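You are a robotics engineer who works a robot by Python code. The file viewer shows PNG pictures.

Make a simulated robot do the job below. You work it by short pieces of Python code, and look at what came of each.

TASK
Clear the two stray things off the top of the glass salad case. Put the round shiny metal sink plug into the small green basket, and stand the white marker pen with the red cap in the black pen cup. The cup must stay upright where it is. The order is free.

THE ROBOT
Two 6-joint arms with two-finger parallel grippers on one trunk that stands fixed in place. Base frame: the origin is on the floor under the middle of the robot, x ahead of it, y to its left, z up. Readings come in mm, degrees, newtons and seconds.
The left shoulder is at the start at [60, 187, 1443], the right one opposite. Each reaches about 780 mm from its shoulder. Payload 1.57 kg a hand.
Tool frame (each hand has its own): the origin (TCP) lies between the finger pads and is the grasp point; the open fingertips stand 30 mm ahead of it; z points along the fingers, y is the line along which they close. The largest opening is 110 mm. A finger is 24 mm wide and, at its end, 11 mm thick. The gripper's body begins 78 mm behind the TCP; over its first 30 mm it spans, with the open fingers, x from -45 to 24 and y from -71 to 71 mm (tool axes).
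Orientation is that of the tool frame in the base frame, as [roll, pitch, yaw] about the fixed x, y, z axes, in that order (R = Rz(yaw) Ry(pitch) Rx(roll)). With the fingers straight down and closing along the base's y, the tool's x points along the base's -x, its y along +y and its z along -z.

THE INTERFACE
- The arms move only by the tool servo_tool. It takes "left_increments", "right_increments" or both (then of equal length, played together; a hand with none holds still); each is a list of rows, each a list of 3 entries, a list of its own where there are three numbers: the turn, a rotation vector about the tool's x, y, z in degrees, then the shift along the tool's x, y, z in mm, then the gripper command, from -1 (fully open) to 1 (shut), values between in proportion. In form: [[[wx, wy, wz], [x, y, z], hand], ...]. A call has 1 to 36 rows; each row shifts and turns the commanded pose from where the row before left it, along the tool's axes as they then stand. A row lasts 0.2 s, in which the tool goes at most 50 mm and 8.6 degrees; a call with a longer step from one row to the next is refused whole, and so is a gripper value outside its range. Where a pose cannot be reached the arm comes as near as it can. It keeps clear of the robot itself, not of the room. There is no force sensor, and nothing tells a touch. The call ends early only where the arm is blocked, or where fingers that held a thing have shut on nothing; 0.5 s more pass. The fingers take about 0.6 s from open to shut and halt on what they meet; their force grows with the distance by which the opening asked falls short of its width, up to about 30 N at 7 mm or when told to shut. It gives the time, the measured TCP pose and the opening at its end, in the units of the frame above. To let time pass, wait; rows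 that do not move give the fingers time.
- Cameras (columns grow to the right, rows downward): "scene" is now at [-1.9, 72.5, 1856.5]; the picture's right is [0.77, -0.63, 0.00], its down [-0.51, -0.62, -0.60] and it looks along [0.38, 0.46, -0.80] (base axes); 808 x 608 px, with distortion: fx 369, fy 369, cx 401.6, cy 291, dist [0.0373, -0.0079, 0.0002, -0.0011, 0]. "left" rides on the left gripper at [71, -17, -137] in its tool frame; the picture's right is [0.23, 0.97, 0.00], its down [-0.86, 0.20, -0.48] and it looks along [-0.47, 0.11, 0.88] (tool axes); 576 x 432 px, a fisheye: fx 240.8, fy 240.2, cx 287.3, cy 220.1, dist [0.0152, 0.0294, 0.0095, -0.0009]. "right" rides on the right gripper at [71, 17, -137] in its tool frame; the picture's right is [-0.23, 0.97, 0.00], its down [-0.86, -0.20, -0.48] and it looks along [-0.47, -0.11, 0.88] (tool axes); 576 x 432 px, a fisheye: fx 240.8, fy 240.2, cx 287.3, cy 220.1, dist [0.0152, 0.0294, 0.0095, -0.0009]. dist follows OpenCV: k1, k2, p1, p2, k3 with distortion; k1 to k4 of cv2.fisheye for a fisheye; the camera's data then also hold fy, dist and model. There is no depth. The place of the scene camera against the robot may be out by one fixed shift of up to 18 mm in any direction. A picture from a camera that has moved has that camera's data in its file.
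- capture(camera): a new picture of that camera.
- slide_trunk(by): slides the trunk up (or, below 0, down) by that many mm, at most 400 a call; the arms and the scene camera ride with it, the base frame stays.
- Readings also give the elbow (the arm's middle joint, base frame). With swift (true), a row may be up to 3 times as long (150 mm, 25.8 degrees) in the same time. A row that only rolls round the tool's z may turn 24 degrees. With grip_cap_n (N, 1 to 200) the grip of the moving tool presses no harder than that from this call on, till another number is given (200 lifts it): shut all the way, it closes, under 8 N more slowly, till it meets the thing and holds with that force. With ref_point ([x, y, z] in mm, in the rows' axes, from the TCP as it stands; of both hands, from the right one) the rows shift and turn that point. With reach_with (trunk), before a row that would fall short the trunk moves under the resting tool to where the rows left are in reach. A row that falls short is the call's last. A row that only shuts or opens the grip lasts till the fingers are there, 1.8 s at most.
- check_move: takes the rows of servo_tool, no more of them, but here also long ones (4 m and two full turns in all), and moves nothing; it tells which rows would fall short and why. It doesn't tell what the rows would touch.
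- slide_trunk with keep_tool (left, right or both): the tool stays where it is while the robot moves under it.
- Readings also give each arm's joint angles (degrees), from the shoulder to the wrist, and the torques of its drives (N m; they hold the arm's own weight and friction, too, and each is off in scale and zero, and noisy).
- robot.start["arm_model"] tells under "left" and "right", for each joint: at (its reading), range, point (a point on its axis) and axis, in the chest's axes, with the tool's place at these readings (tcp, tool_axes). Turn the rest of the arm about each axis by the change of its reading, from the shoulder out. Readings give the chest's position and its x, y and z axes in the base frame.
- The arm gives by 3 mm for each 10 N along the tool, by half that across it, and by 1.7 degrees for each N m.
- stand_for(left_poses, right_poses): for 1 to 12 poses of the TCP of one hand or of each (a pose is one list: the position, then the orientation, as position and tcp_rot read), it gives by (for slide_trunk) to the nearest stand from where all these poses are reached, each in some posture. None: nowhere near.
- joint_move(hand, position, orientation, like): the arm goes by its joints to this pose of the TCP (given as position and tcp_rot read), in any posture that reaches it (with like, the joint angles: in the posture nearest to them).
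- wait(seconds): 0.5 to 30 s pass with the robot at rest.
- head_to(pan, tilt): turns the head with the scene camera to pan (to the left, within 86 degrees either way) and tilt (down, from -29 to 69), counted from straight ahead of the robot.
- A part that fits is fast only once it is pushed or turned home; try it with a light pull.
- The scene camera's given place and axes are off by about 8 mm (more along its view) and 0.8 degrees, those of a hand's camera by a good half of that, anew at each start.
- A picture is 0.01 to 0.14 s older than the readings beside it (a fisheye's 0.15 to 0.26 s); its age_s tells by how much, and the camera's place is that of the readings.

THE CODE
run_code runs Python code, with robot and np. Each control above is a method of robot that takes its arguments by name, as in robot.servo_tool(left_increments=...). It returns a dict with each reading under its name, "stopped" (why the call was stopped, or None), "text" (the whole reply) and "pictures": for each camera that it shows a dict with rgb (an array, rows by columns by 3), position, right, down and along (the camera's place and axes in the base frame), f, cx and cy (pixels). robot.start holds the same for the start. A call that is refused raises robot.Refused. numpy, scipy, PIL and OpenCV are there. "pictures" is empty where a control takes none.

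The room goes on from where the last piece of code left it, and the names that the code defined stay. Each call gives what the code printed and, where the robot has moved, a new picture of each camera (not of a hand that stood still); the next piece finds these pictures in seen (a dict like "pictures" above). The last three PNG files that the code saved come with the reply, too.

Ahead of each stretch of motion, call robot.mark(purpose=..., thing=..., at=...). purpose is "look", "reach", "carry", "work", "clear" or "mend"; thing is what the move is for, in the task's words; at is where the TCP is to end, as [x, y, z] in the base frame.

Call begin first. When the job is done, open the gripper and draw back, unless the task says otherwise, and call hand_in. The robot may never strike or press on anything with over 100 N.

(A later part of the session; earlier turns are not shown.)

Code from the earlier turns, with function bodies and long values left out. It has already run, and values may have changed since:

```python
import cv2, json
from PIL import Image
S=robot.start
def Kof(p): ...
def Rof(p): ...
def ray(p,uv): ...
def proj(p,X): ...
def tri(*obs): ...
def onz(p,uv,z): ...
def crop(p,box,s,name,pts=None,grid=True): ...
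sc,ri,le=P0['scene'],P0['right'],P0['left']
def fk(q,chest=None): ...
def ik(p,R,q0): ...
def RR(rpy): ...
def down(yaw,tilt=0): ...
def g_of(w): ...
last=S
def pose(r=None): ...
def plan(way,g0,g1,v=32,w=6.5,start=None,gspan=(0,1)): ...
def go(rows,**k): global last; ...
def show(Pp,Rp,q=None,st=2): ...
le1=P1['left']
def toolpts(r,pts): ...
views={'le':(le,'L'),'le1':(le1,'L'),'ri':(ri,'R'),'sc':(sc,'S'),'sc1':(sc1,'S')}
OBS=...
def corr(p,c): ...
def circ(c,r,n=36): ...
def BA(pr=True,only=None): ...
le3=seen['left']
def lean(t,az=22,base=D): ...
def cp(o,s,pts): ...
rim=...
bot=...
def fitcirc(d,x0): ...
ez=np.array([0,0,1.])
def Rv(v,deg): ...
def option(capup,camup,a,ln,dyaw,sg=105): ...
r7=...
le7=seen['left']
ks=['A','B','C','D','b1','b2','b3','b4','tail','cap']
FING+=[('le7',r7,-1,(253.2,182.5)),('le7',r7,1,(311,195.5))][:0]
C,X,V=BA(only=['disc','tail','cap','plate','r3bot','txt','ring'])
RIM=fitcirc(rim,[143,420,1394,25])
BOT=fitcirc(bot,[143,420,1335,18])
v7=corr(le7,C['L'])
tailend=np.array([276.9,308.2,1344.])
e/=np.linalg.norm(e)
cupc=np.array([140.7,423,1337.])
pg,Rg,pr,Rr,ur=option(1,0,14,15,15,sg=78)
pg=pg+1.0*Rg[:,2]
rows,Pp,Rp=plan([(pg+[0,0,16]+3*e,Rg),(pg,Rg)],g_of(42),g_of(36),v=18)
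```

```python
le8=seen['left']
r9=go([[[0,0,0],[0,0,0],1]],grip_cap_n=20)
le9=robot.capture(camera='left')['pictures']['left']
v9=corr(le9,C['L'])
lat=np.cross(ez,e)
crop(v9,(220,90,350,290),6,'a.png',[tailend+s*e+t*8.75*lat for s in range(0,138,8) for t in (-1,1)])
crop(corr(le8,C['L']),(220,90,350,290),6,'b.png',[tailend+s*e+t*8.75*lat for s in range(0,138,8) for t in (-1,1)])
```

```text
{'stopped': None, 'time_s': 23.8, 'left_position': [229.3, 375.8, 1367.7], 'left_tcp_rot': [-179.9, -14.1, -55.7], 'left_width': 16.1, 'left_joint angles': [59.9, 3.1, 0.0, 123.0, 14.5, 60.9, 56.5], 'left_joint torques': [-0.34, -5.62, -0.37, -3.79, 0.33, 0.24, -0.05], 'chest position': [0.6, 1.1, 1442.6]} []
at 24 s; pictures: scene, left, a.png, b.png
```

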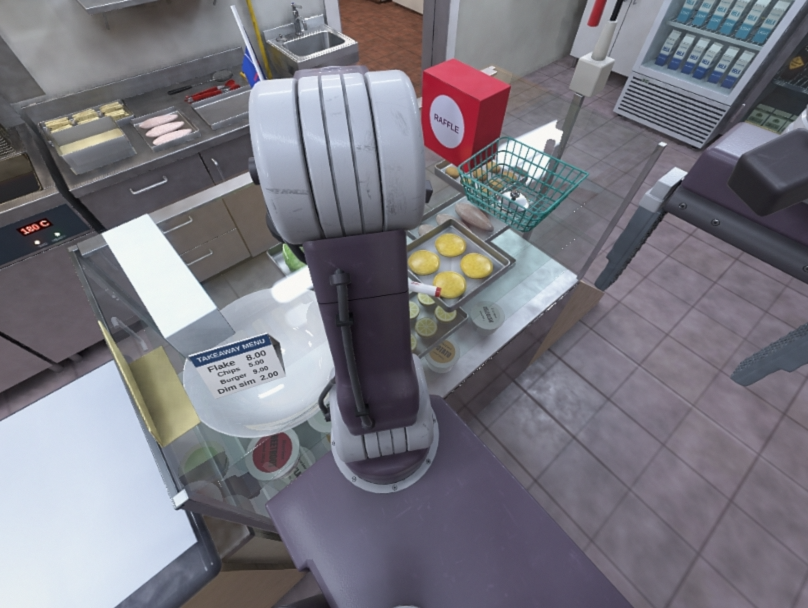

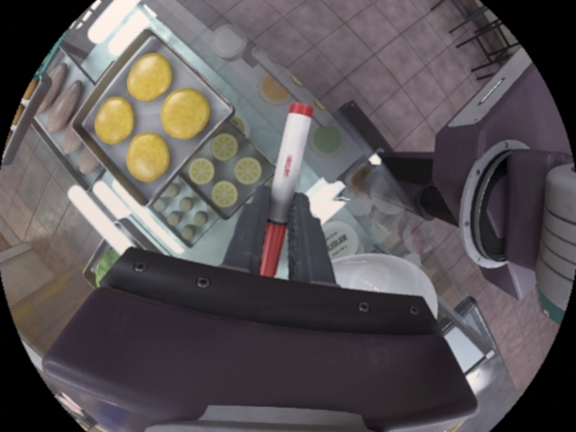

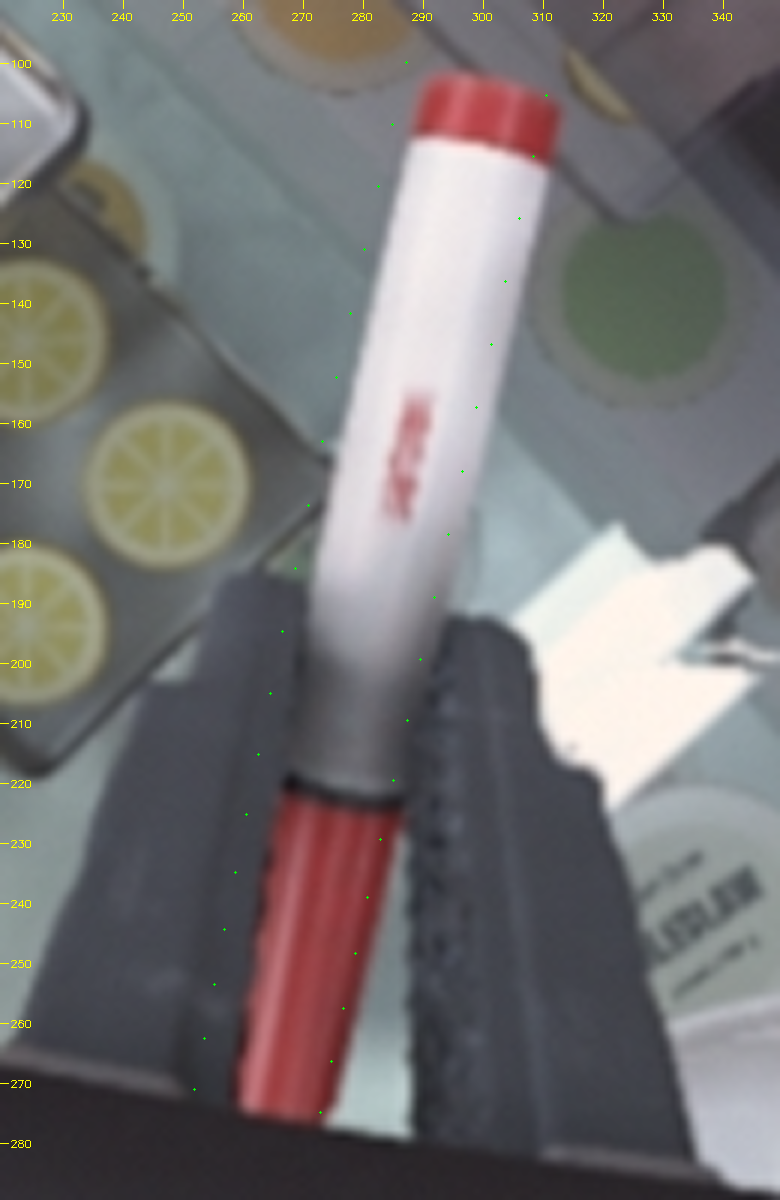

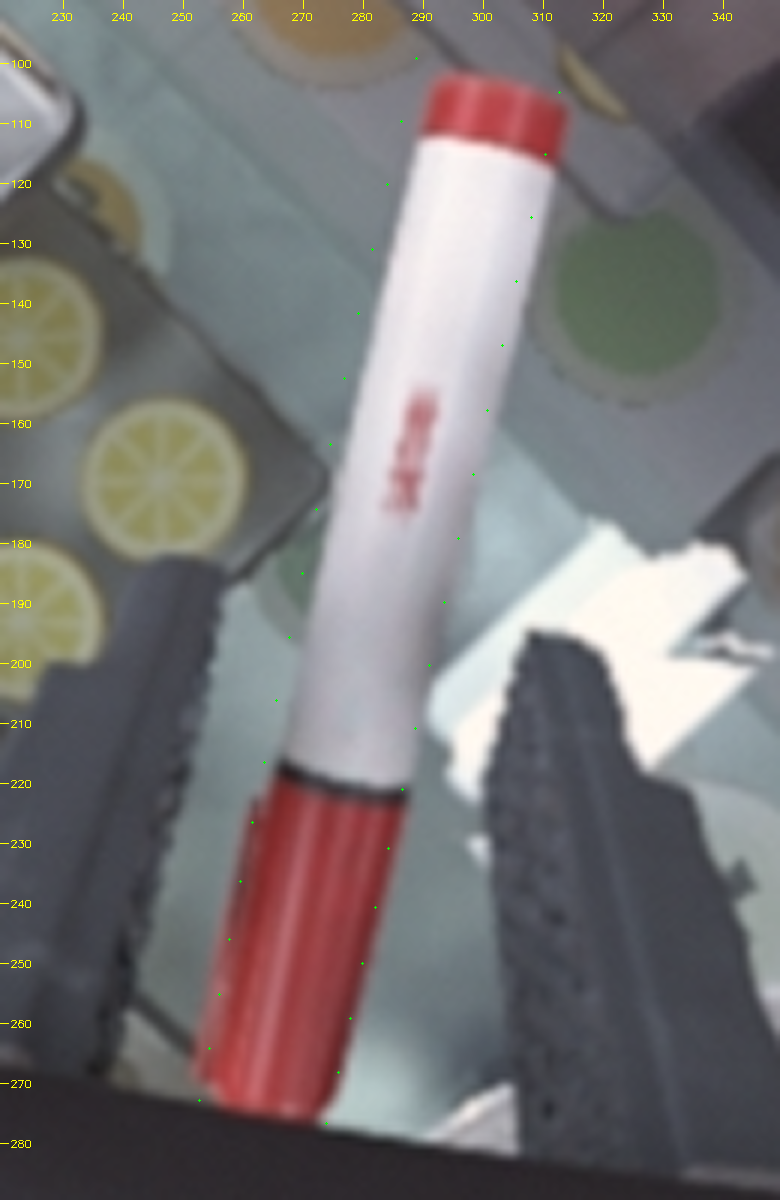

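```python
p9,R9=pose()
te=onz(v9,cp((220,90),6,[(494,86)])[0],1344)
tt=R9.T@(te-p9);ut=R9.T@e;print(tt,ut)
tt[1]=0;ut[1]=0
h=Rv(ez,15)@e
def Rk(f): return Rv(ez,15*f)@Rv(np.cross(e,ez),75*f)@Rg
Rr=Rk(1)
hov=np.r_[cupc[:2],1413]+4*h-Rr@tt
fin=np.r_[cupc[:2],1339.5]-2*h-Rr@tt
rows,Pp,Rp=plan([(p9+[0,0,48],Rk(.12)),((203,384,1484),Rk(.62)),(hov,Rr)],1,1,v=24,w=6.5)
show(Pp,Rp);print((Pp+Rp.apply(tt)).round(),hov,fin)
c=robot.check_move(left_increments=rows)['text'];print(len(rows),c)
if 'every row' in c:
    robot.mark(purpose='carry',thing='white marker pen with the red cap',at=fin.round().tolist())
    r10=go(rows)
```

```text
[74.03177843  1.00655517 43.03002009] [-0.96987069  0.00122973 -0.2436172 ]
[ 229.  376. 1368.] [ 60.3   3.6   0.  123.   14.6  60.4  55.9] 0.0 wrist [ 196.  424. 1604.]
[ 229.  376. 1398.] [ 56.1  -1.2   0.  119.9   9.2  64.8  65.2] 0.0 wrist [ 208.  406. 1638.]
[ 228.  376. 1434.] [ 46.1  -5.7   0.  115.6  -2.6  70.2  82.4] 0.0 wrist [ 236.  369. 1677.]
[ 220.  378. 1461.] [ 35.4  -7.1   0.  112.7 -15.5  76.8  98.6] 0.0 wrist [ 263.  331. 1696.]
[ 208.  382. 1480.] [ 26.4  -6.4   0.  112.3 -26.9  83.7 111.6] 0.0 wrist [ 286.  299. 1694.]
[ 190.  391. 1490.] [ 20.8  -4.    0.  114.5 -36.3  89.6 121.3] 0.0 wrist [ 304.  280. 1674.]
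[ 160.  410. 1497.] [ 20.7  -1.8   0.  119.8 -45.6  92.8 127.9] 0.0 wrist [ 306.  280. 1641.]
[ 139.  424. 1499.] [ 22.4  -0.2   0.  124.2 -51.3  93.3 132.2] 0.0 wrist [ 300.  286. 1616.]
[[ 276.  308. 1344.]
 [ 276.  309. 1352.]
 [ 276.  311. 1367.]
 [ 275.  314. 1381.]
 [ 272.  319. 1388.]
 [ 266.  325. 1395.]
 [ 258.  332. 1400.]
 [ 249.  340. 1404.]
 [ 238.  349. 1407.]
 [ 226.  358. 1408.]
 [ 210.  371. 1409.]
 [ 190.  386. 1411.]
 [ 167.  404. 1412.]
 [ 147.  418. 1413.]
 [ 138.  426. 1413.]] [ 138.98690174  424.46857148 1498.61102007] [ 143.54217653  420.56351431 1425.11102007]
14 every row is in reach
{'stopped': 'stopped in row 7 (left hand): the held thing left the tool; the commanded pose is now the measured one', 'time_s': 25.8, 'left_position': [216.1, 377.0, 1472.0], 'left_tcp_rot': [179.4, 20.7, -49.0], 'left_width': 0.0, 'left_joint angles': [30.4, -7.4, 0.0, 112.0, -20.5, 80.5, 105.1], 'left_joint torques': [0.24, -4.08, -0.37, -4.54, -0.29, 0.09, -0.01], 'chest position': [0.1, 1.8, 1442.9]} []
at 26 s; pictures: scene, left
```

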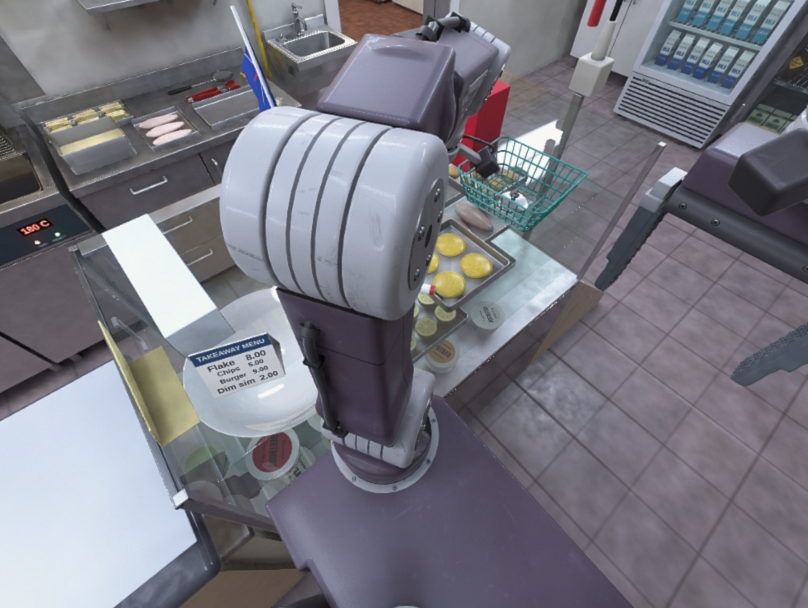

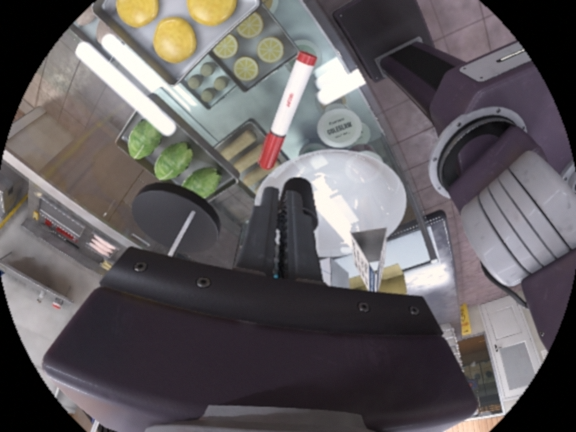

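```python
le10=seen['left'];sc10=seen['scene'];ri10=robot.capture(camera='right')['pictures']['right']
v10=corr(le10,C['L'])
crop(v10,(200,10,345,240),6,'a.png',np.r_[circ(RIM[0][:3],25.5),circ(BOT[0][:3],18)])
tips=lambda r:toolpts(r,[(x,s*(r['left_width']/2+t),30) for s in (-1,1) for x in (12,-12) for t in (0,11)])
crop(corr(ri10,C['R']),(420,0,576,160),8,'b.png',tips(r10))
crop(V['sc'],(430,140,490,200),10,'c1.png',tips(S));crop(V['ri'],(516,125,576,185),10,'c2.png',tips(S))
Image.fromarray(np.hstack([np.array(Image.open('c1.png')),np.array(Image.open('c2.png'))])).save('c.png')
Image.open('a.png').copy().save('a.png');Image.open('b.png').copy().save('b.png')
print(proj(V['sc'],tips(S)).round(1)[:4],proj(V['ri'],tips(S)).round(1)[:4])
```

```text
[[448.7 183. ]
 [455.  187.4]
 [462.6 175. ]
 [469.  179.3]] [[561.8 140.8]
 [555.2 141.7]
 [557.  164.5]
 [550.5 165.8]]
at 26 s; pictures: c.png, a.png, b.png
```

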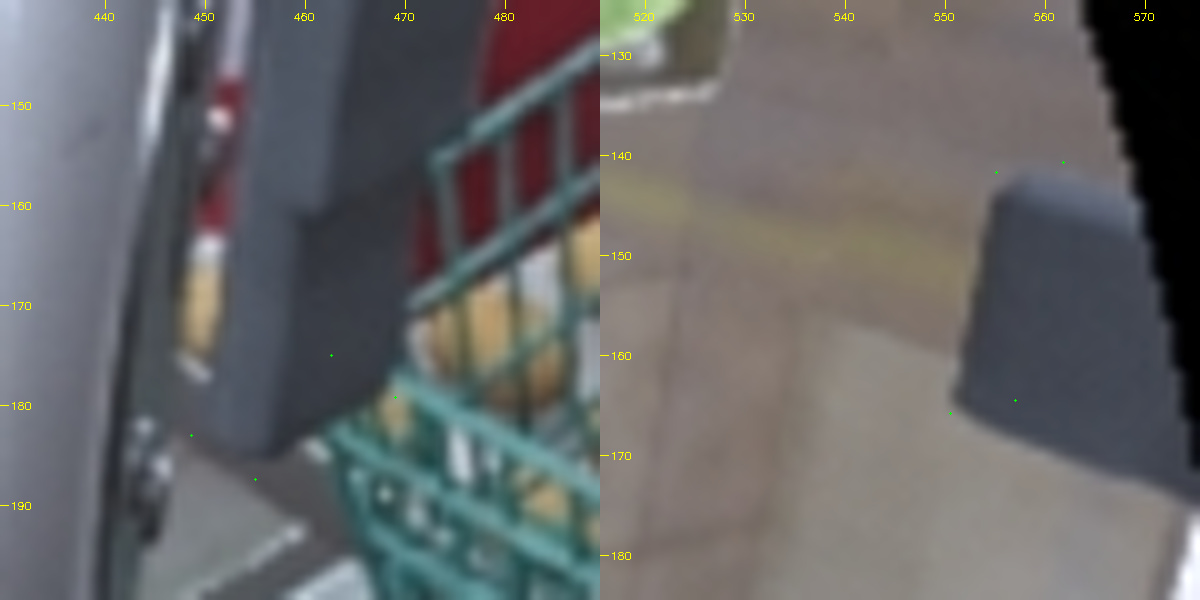

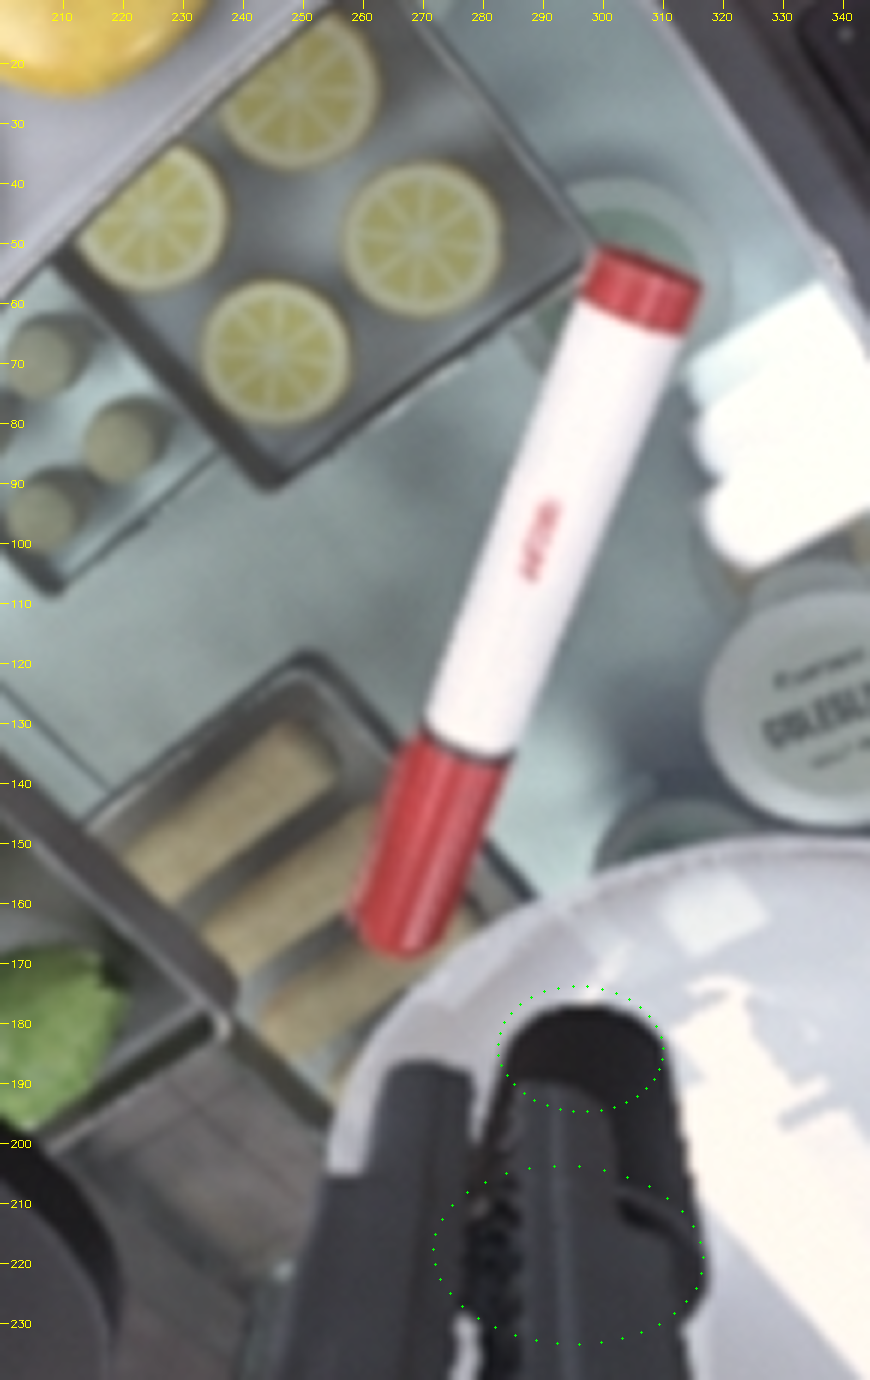

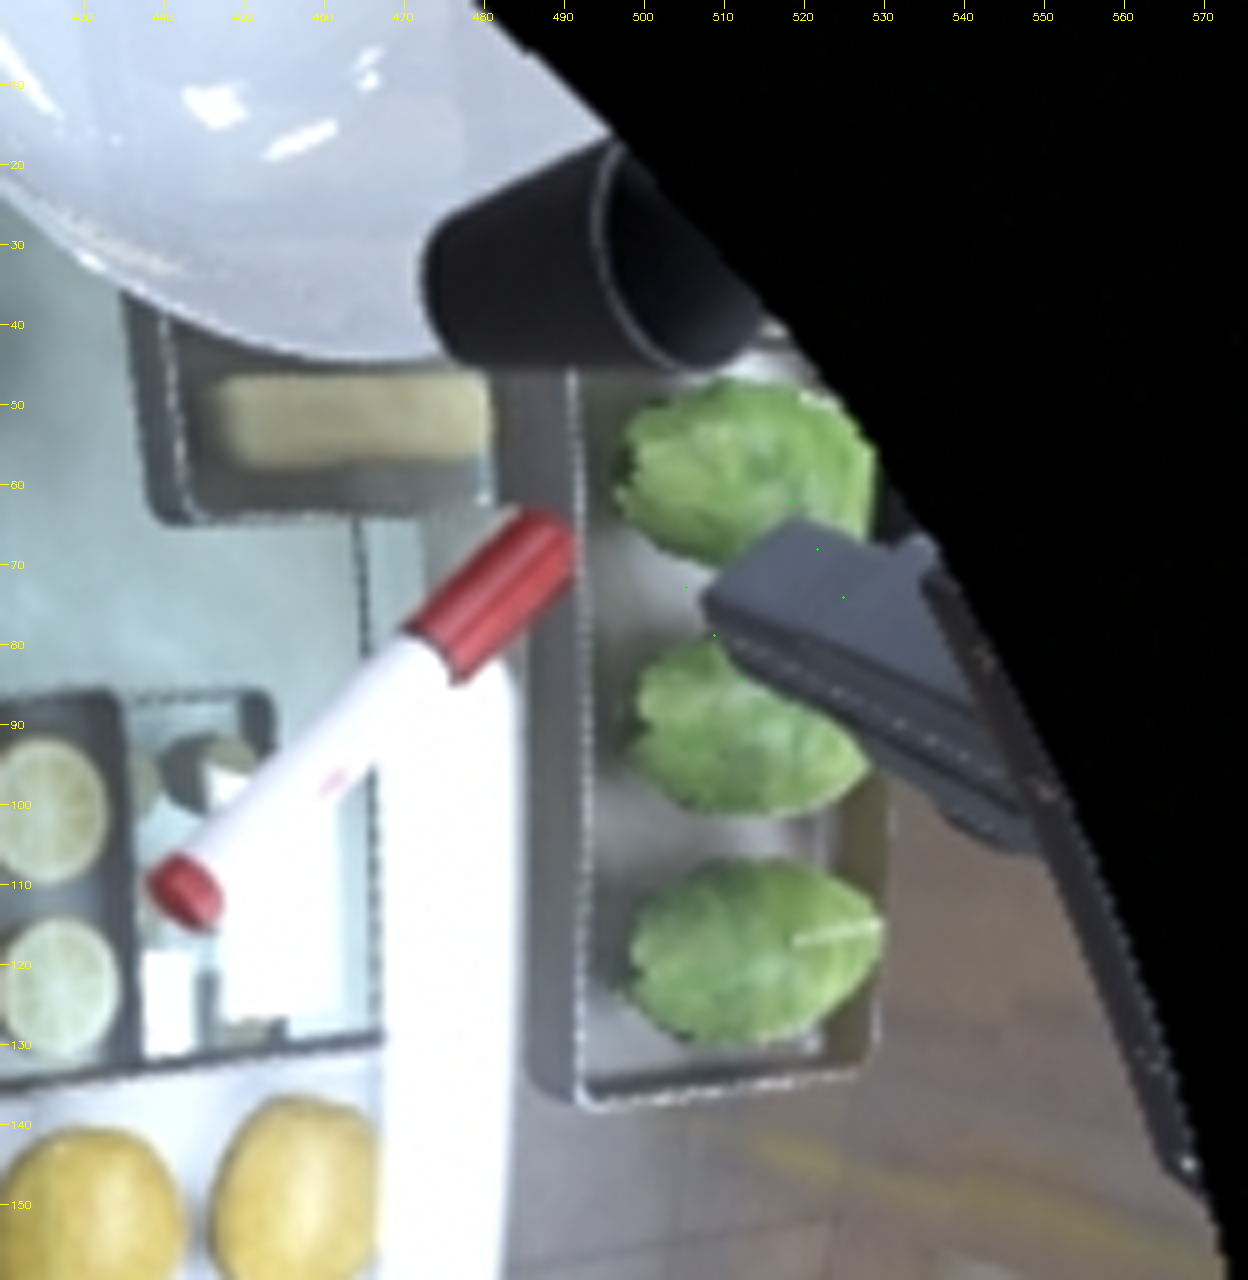

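```python
views['le8']=(le8,'L');views['le10']=(le10,'L');views['ri10']=(ri10,'R')
for k,uv in zip(('A','B','C','D'),cp((200,10),6,[(421,239),(275,352),(296,88),(152,216)])): OBS[k]['le10']=uv
for k,uv in zip(('B','D'),cp((420,0),8,[(45,811),(57,987)])): OBS[k]['ri10']=uv
for k,uv in zip(('A','tail','txt','ring'),cp((220,90),6,[(163,480),(495,116),(413,453),(343,781)])): OBS[k]['le8']=uv
for k,uv in zip(('B','C'),cp((220,90),6,[(21,622),(24,340)])): OBS[k]['le8']=uv
OBS['tail2']=dict(le10=cp((200,10),6,[(640,292)])[0],ri10=cp((420,0),8,[(187,891)])[0])
OBS['ring2']=dict(le10=cp((200,10),6,[(468,741)])[0],ri10=cp((420,0),8,[(430,657)])[0])
C,X,V=BA(only=['disc','tail','cap','plate','r3bot','txt','ring','tail2','ring2','A','B'])
v8=corr(le8,C['L'])
ims=[]
for p in (le,le1,le7,le8,le9,le10):
    ims.append(cv2.resize(np.clip(p['rgb'][165:235,190:370].astype(float)*1.8,0,255).astype(np.uint8),None,fx=5,fy=5,interpolation=cv2.INTER_CUBIC))
Image.fromarray(np.hstack([np.vstack(ims[:3]),np.vstack(ims[3:])])).save('a.png')
crop(le10,(330,200,420,300),10,'b.png')
print(proj(V['le10'],[X['m1'],X['m2']]))
```

```text
{'L': array([ 5.71, -0.75, -2.11,  0.07,  0.24,  0.3 ]), 'R': array([-1.72,  1.05, 11.35, -0.15,  0.28, -0.  ]), 'S': array([  2.8 ,   9.06, -11.25,  -0.62,  -0.21,   0.61])} [12.35999388  1.02768286] [0.6  0.97 1.65 0.1  0.11 0.13] [array([0.5, 0.4]), array([-0.8, -0.2]), array([-0.6, -1.1]), array([-1.6,  1. ])]
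{'le': array([ 0.44,  0.66,  0.32, -0.12, -0.01,  0.03]), 'le1': array([ 1.2 ,  0.19,  1.08,  0.06,  0.03, -0.04]), 'ri': array([-0.05,  0.02,  0.25,  0.  ,  0.03, -0.  ]), 'sc': array([ 0.07,  0.01, -0.06,  0.04,  0.01, -0.02]), 'sc1': array([-0.04,  0.07, -0.01, -0.05, -0.01,  0.02]), 'le2': array([-0.56, -0.42, -0.29,  0.02,  0.03,  0.03]), 'le4': array([ 0.3 , -0.31, -0.29,  0.02,  0.  , -0.01]), 'sc4': array([-0.,  0., -0., -0.,  0.,  0.]), 'le7': array([ 1.68, -0.02, -0.64, -0.02, -0.01, -0.01]), 'le8': array([ 0.02,  0.07, -0.23, -0.  ,  0.07,  0.03]), 'le10': array([-0.32, -0.3 , -0.33,  0.04, -0.03, -0.02]), 'ri10': array([-0.06,  0.04,  0.06, -0.01, -0.01,  0.  ])}
A [ 280.1  406.3 1022.8] [1.  1.1 4.5] [0.2, 0.3, 0.2, 0.3, 0.4, 0.1]
B [ 280.3  476.5 1022.3] [1.  1.1 3.6] [0.4, 0.4, 0.2, 0.5, 0.3, 0.5, 0.2, 0.2]
tail [ 272.6  310.6 1345.8] [0.7 0.8 2.1] [0.4, 0.0, 0.2, 0.3, 1.1, 0.4, 0.4]
cap [ 213.4  401.6 1344.6] [0.9 1.2 2.8] [0.2, 0.1, 0.2]
r3bot [ 554.6  677.8 1336.3] [3.1 5.1 4.3] [0.6, 0.3, 0.2]
plate [-124.   365.  1337.1] [1.2 1.4 2.4] [0.5, 0.5]
disc [  26.1  612.9 1337.2] [0.9 0.9 2.4] [0.6, 0.5, 0.3, 0.5]
txt [ 250.1  346.4 1353.3] [0.7 0.7 2.6] [0.2, 0.4, 0.4, 0.4]
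ring [ 226.   380.4 1346.3] [0.7 0.7 2.4] [0.3, 0.5, 0.3, 0.2, 0.4]
tail2 [ 268.6  321.3 1344.1] [1.  1.2 3.7] [0.0, 0.0]
ring2 [ 220.8  390.4 1345.8] [1.3 2.  3.9] [0.0, 0.0]
[[375.15735008 273.85970467]
 [374.22660815 300.66111284]]
at 26 s; pictures: a.png, b.png
```

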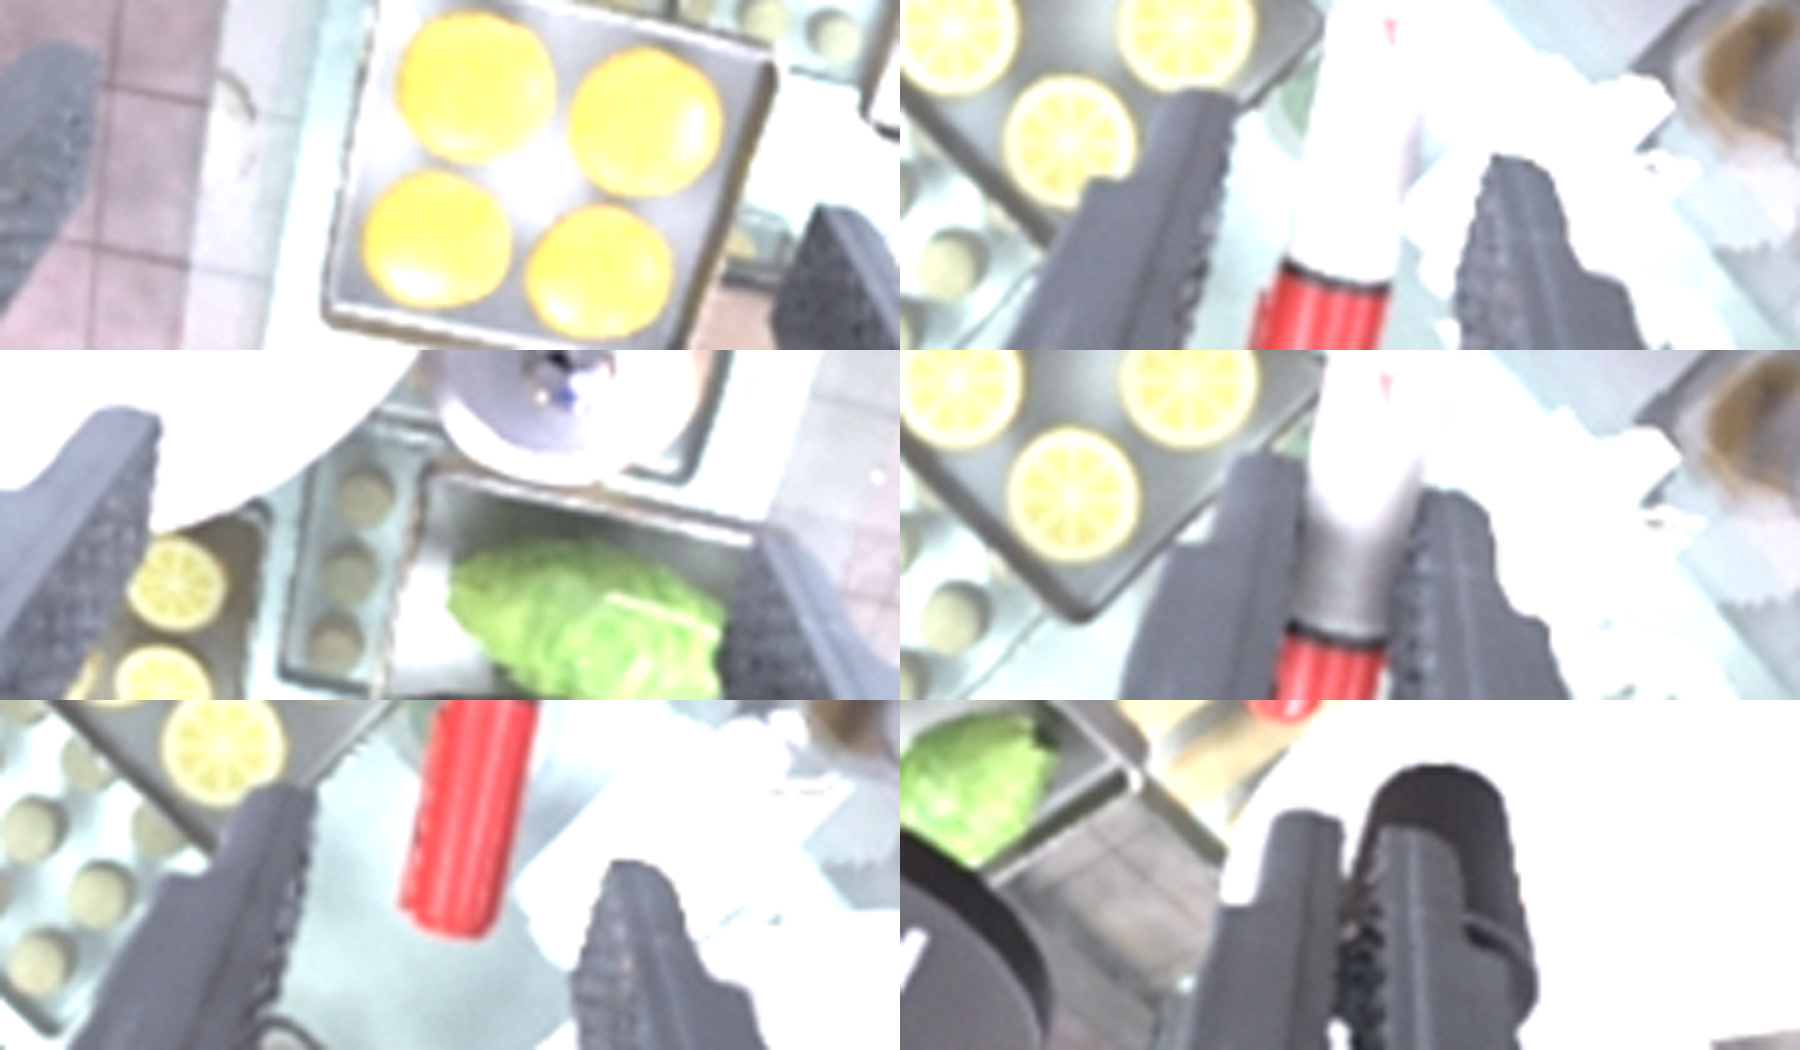

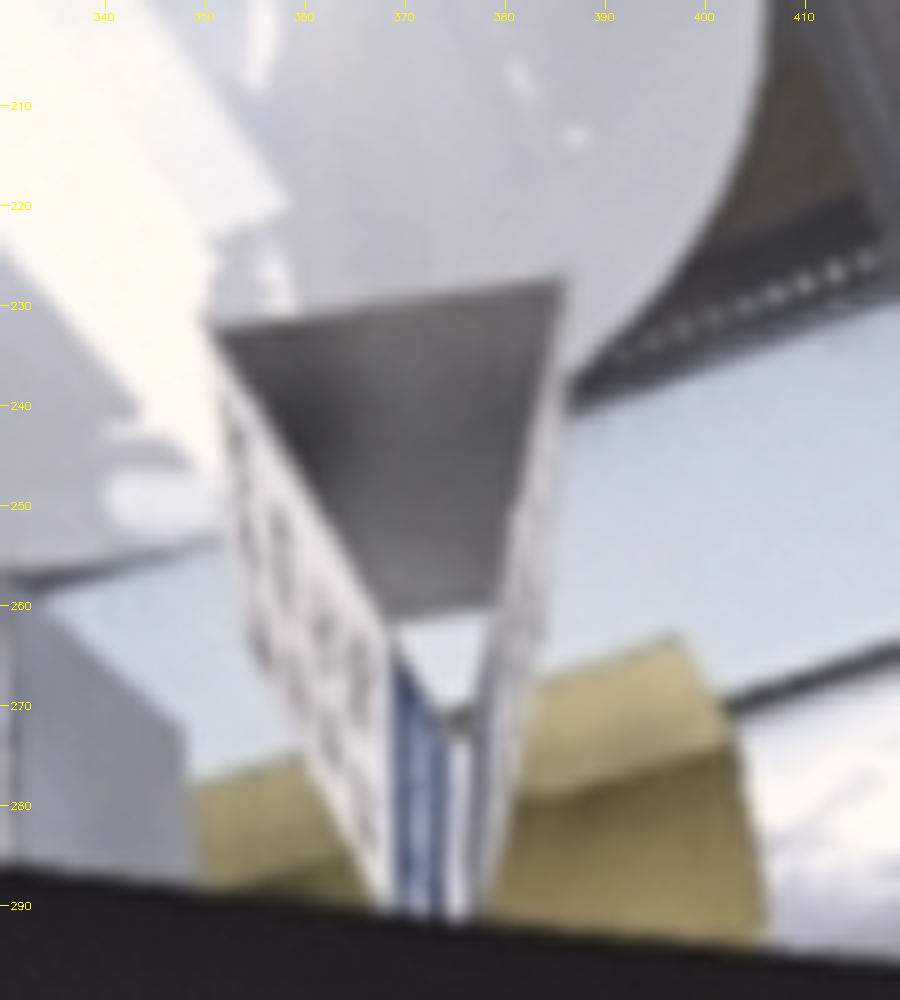

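```python
def br(p,box,s,g=2.0):
    x0,y0,x1,y1=box
    return cv2.resize(np.clip(p['rgb'][y0:y1,x0:x1].astype(float)*g,0,255).astype(np.uint8),None,fx=s,fy=s,interpolation=cv2.INTER_CUBIC)
Image.fromarray(np.hstack([br(sc10,(585,170,695,300),7,1.7),br(sc10,(718,290,808,420),7,1.7)])).save('a.png')
Image.fromarray(np.hstack([br(p,(240,175,325,290),7,2.2) for p in (le3,le9,le10)])).save('b.png')
Image.fromarray(np.hstack([br(ri10,(130,195,235,310),8,2),br(ri10,(360,155,465,270),8,2.4)])).save('c.png')
```

```text
at 26 s; pictures: a.png, b.png, c.png
```

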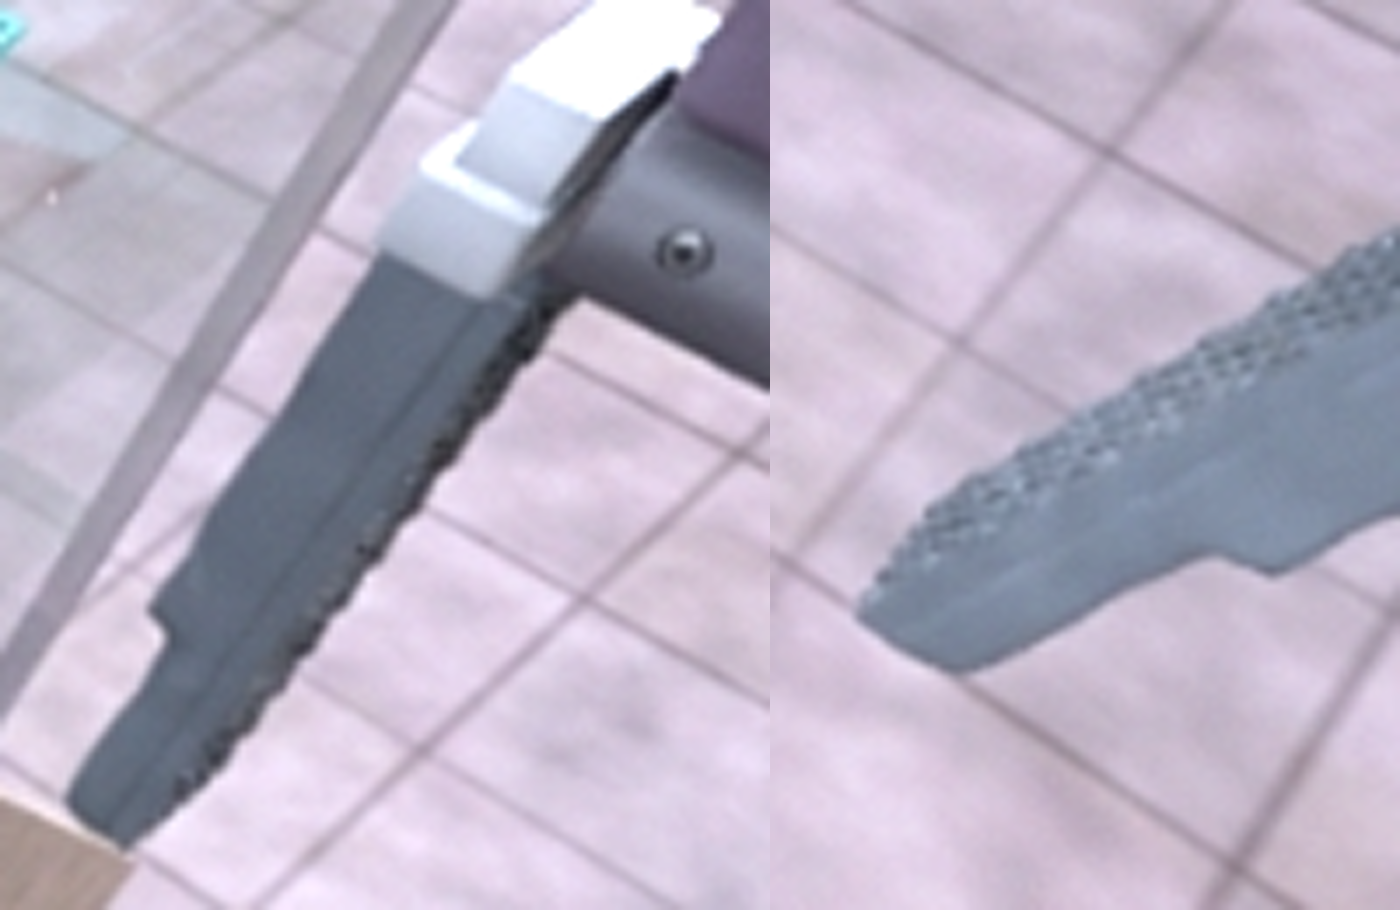

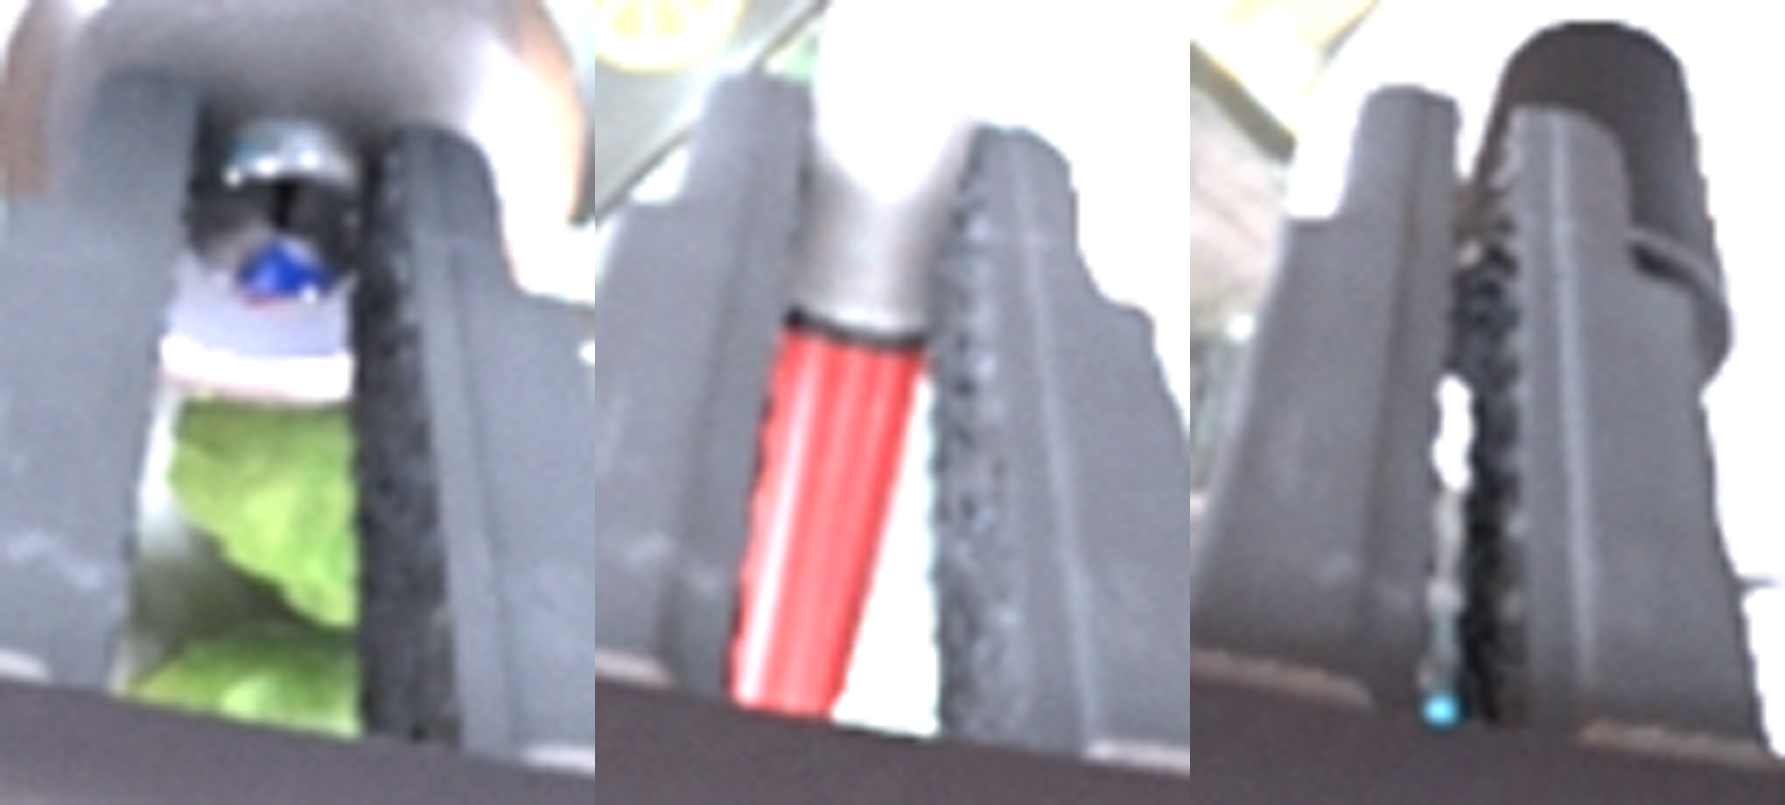

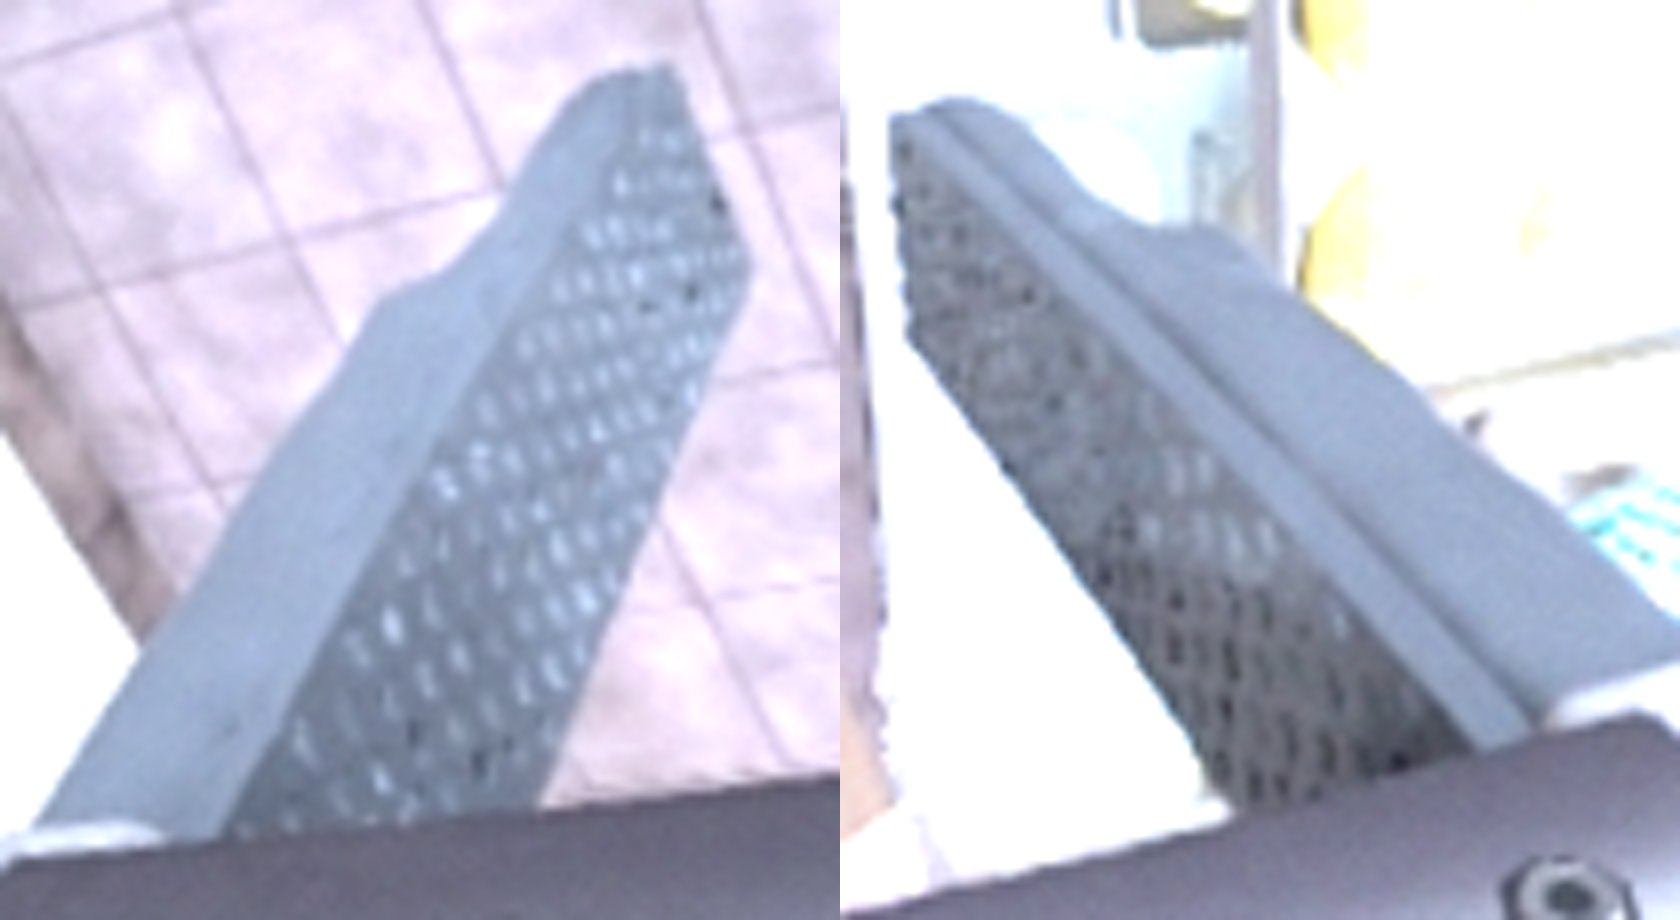

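```python
e=X['ring2']-X['tail2'];e[2]=0;e/=np.linalg.norm(e)
tailend=np.r_[X['tail2'][:2],1344.5]-3.8*e
pg,Rg,pr,Rr,ur=option(1,0,3,15,15,sg=77);pg[2]=1365
print(ik(pr,Rr,[22,5,0,130,-55,90,135]),ik(pr+[0,0,75],Rr,[22,5,0,130,-55,90,135]))
rows,Pp,Rp=plan([(pg+[0,0,30],Rg),(pg,Rg)],g_of(20),g_of(36),v=20,w=6,gspan=(0,.25))
c=robot.check_move(left_increments=rows)['text'];print(len(rows),c,pg)
if 'every row' in c:
    robot.mark(purpose='mend',thing='white marker pen with the red cap',at=pg.round().tolist())
    r11=go(rows)
```

```text
(array([ 17.2,  19.2,   0. , 132.4, -53.4,  88.3, 156.3]), 0.0) (array([ 17.2,   7.5,   0. , 126.4, -54.3,  98.8, 142. ]), 0.0)
8 every row is in reach [ 226.20509181  382.68747868 1365.        ]
{'stopped': None, 'time_s': 27.6, 'left_position': [225.3, 383.5, 1366.2], 'left_tcp_rot': [180.0, -3.0, -55.3], 'left_width': 35.9, 'left_joint angles': [52.4, 0.5, 0.0, 125.2, 3.5, 55.3, 70.3], 'left_joint torques': [-0.28, -5.35, -0.39, -3.85, 0.1, 0.06, 0.02], 'chest position': [0.0, 1.8, 1442.9]} []
at 28 s; pictures: scene, left
```

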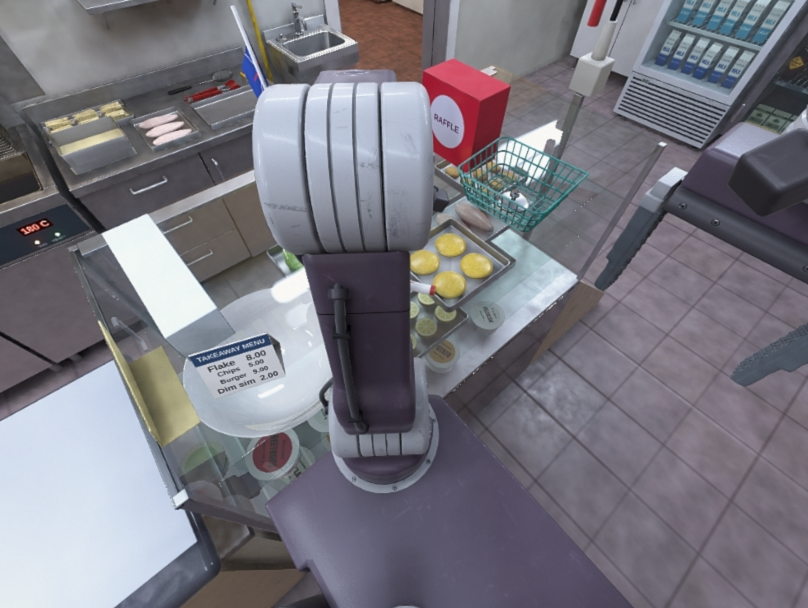

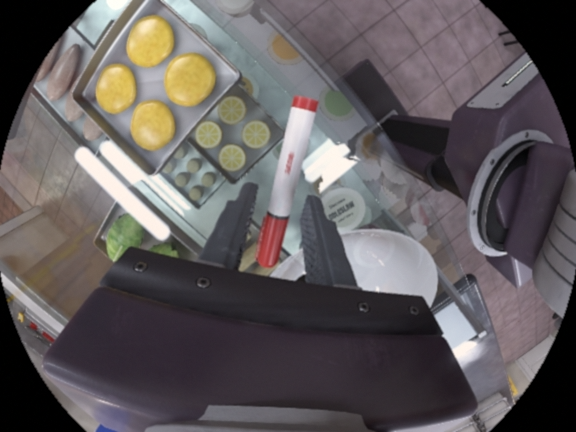

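```python
le11=seen['left']
t0=last['left_joint torques'][1]
for i in range(4):
    r=go([[[0,0,0],[0,0,2.5],g_of(36)]])
    if r['stopped'] or r['left_joint torques'][1]-t0>0.6: break
```

```text
{'stopped': None, 'time_s': 28.1, 'left_position': [225.2, 383.2, 1366.1], 'left_tcp_rot': [-180.0, -2.7, -55.3], 'left_width': 35.6, 'left_joint angles': [52.2, 0.5, 0.0, 125.3, 3.2, 55.0, 70.7], 'left_joint torques': [-1.01, -2.34, -0.36, -0.31, 0.13, 0.64, 0.02], 'chest position': [-0.7, 0.9, 1442.1]} []
at 28 s; pictures: scene
```

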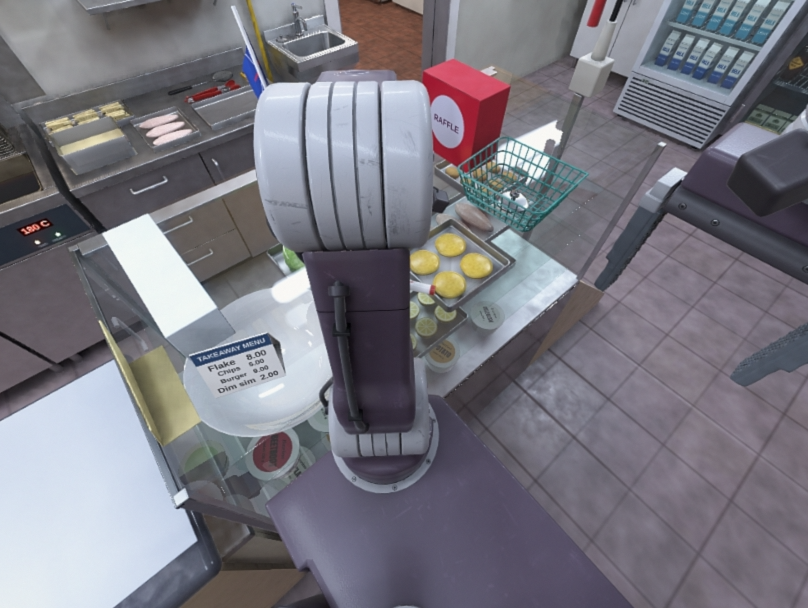

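```python
r12=go([[[0,0,0],[0,0,-2.2],g_of(36)],[[0,0,0],[0,0,0],1]],grip_cap_n=20)
le12=robot.capture(camera='left')['pictures']['left']
p12,R12=pose()
robot.mark(purpose='carry',thing='white marker pen with the red cap',at=[145,419,1421])
rows,Pp,Rp=plan([(p12+[0,0,22],R12)],1,1,v=20)
r13=go(rows)
le13=robot.capture(camera='left')['pictures']['left']
Image.fromarray(np.hstack([br(p,(235,85,335,285),5,1.2) for p in (le9,le12,le13)])).save('a.png')
```

```text
{'stopped': None, 'time_s': 29.5, 'left_position': [225.0, 382.8, 1364.4], 'left_tcp_rot': [179.9, -2.7, -55.2], 'left_width': 16.6, 'left_joint angles': [52.2, 0.4, 0.0, 125.3, 3.2, 55.2, 70.7], 'left_joint torques': [-0.99, -3.2, -0.4, -3.61, 0.15, -0.19, 0.01], 'chest position': [-1.0, 0.7, 1441.9]} []
{'stopped': None, 'time_s': 30.6, 'left_position': [226.1, 382.9, 1386.8], 'left_tcp_rot': [179.9, -2.9, -55.2], 'left_width': 16.6, 'left_joint angles': [52.1, -1.4, 0.0, 122.3, 3.2, 60.1, 71.1], 'left_joint torques': [-0.74, -4.97, -0.44, -4.57, 0.09, 0.14, -0.02], 'chest position': [-0.4, 1.4, 1441.9]} []
at 31 s; pictures: scene, left, a.png
```

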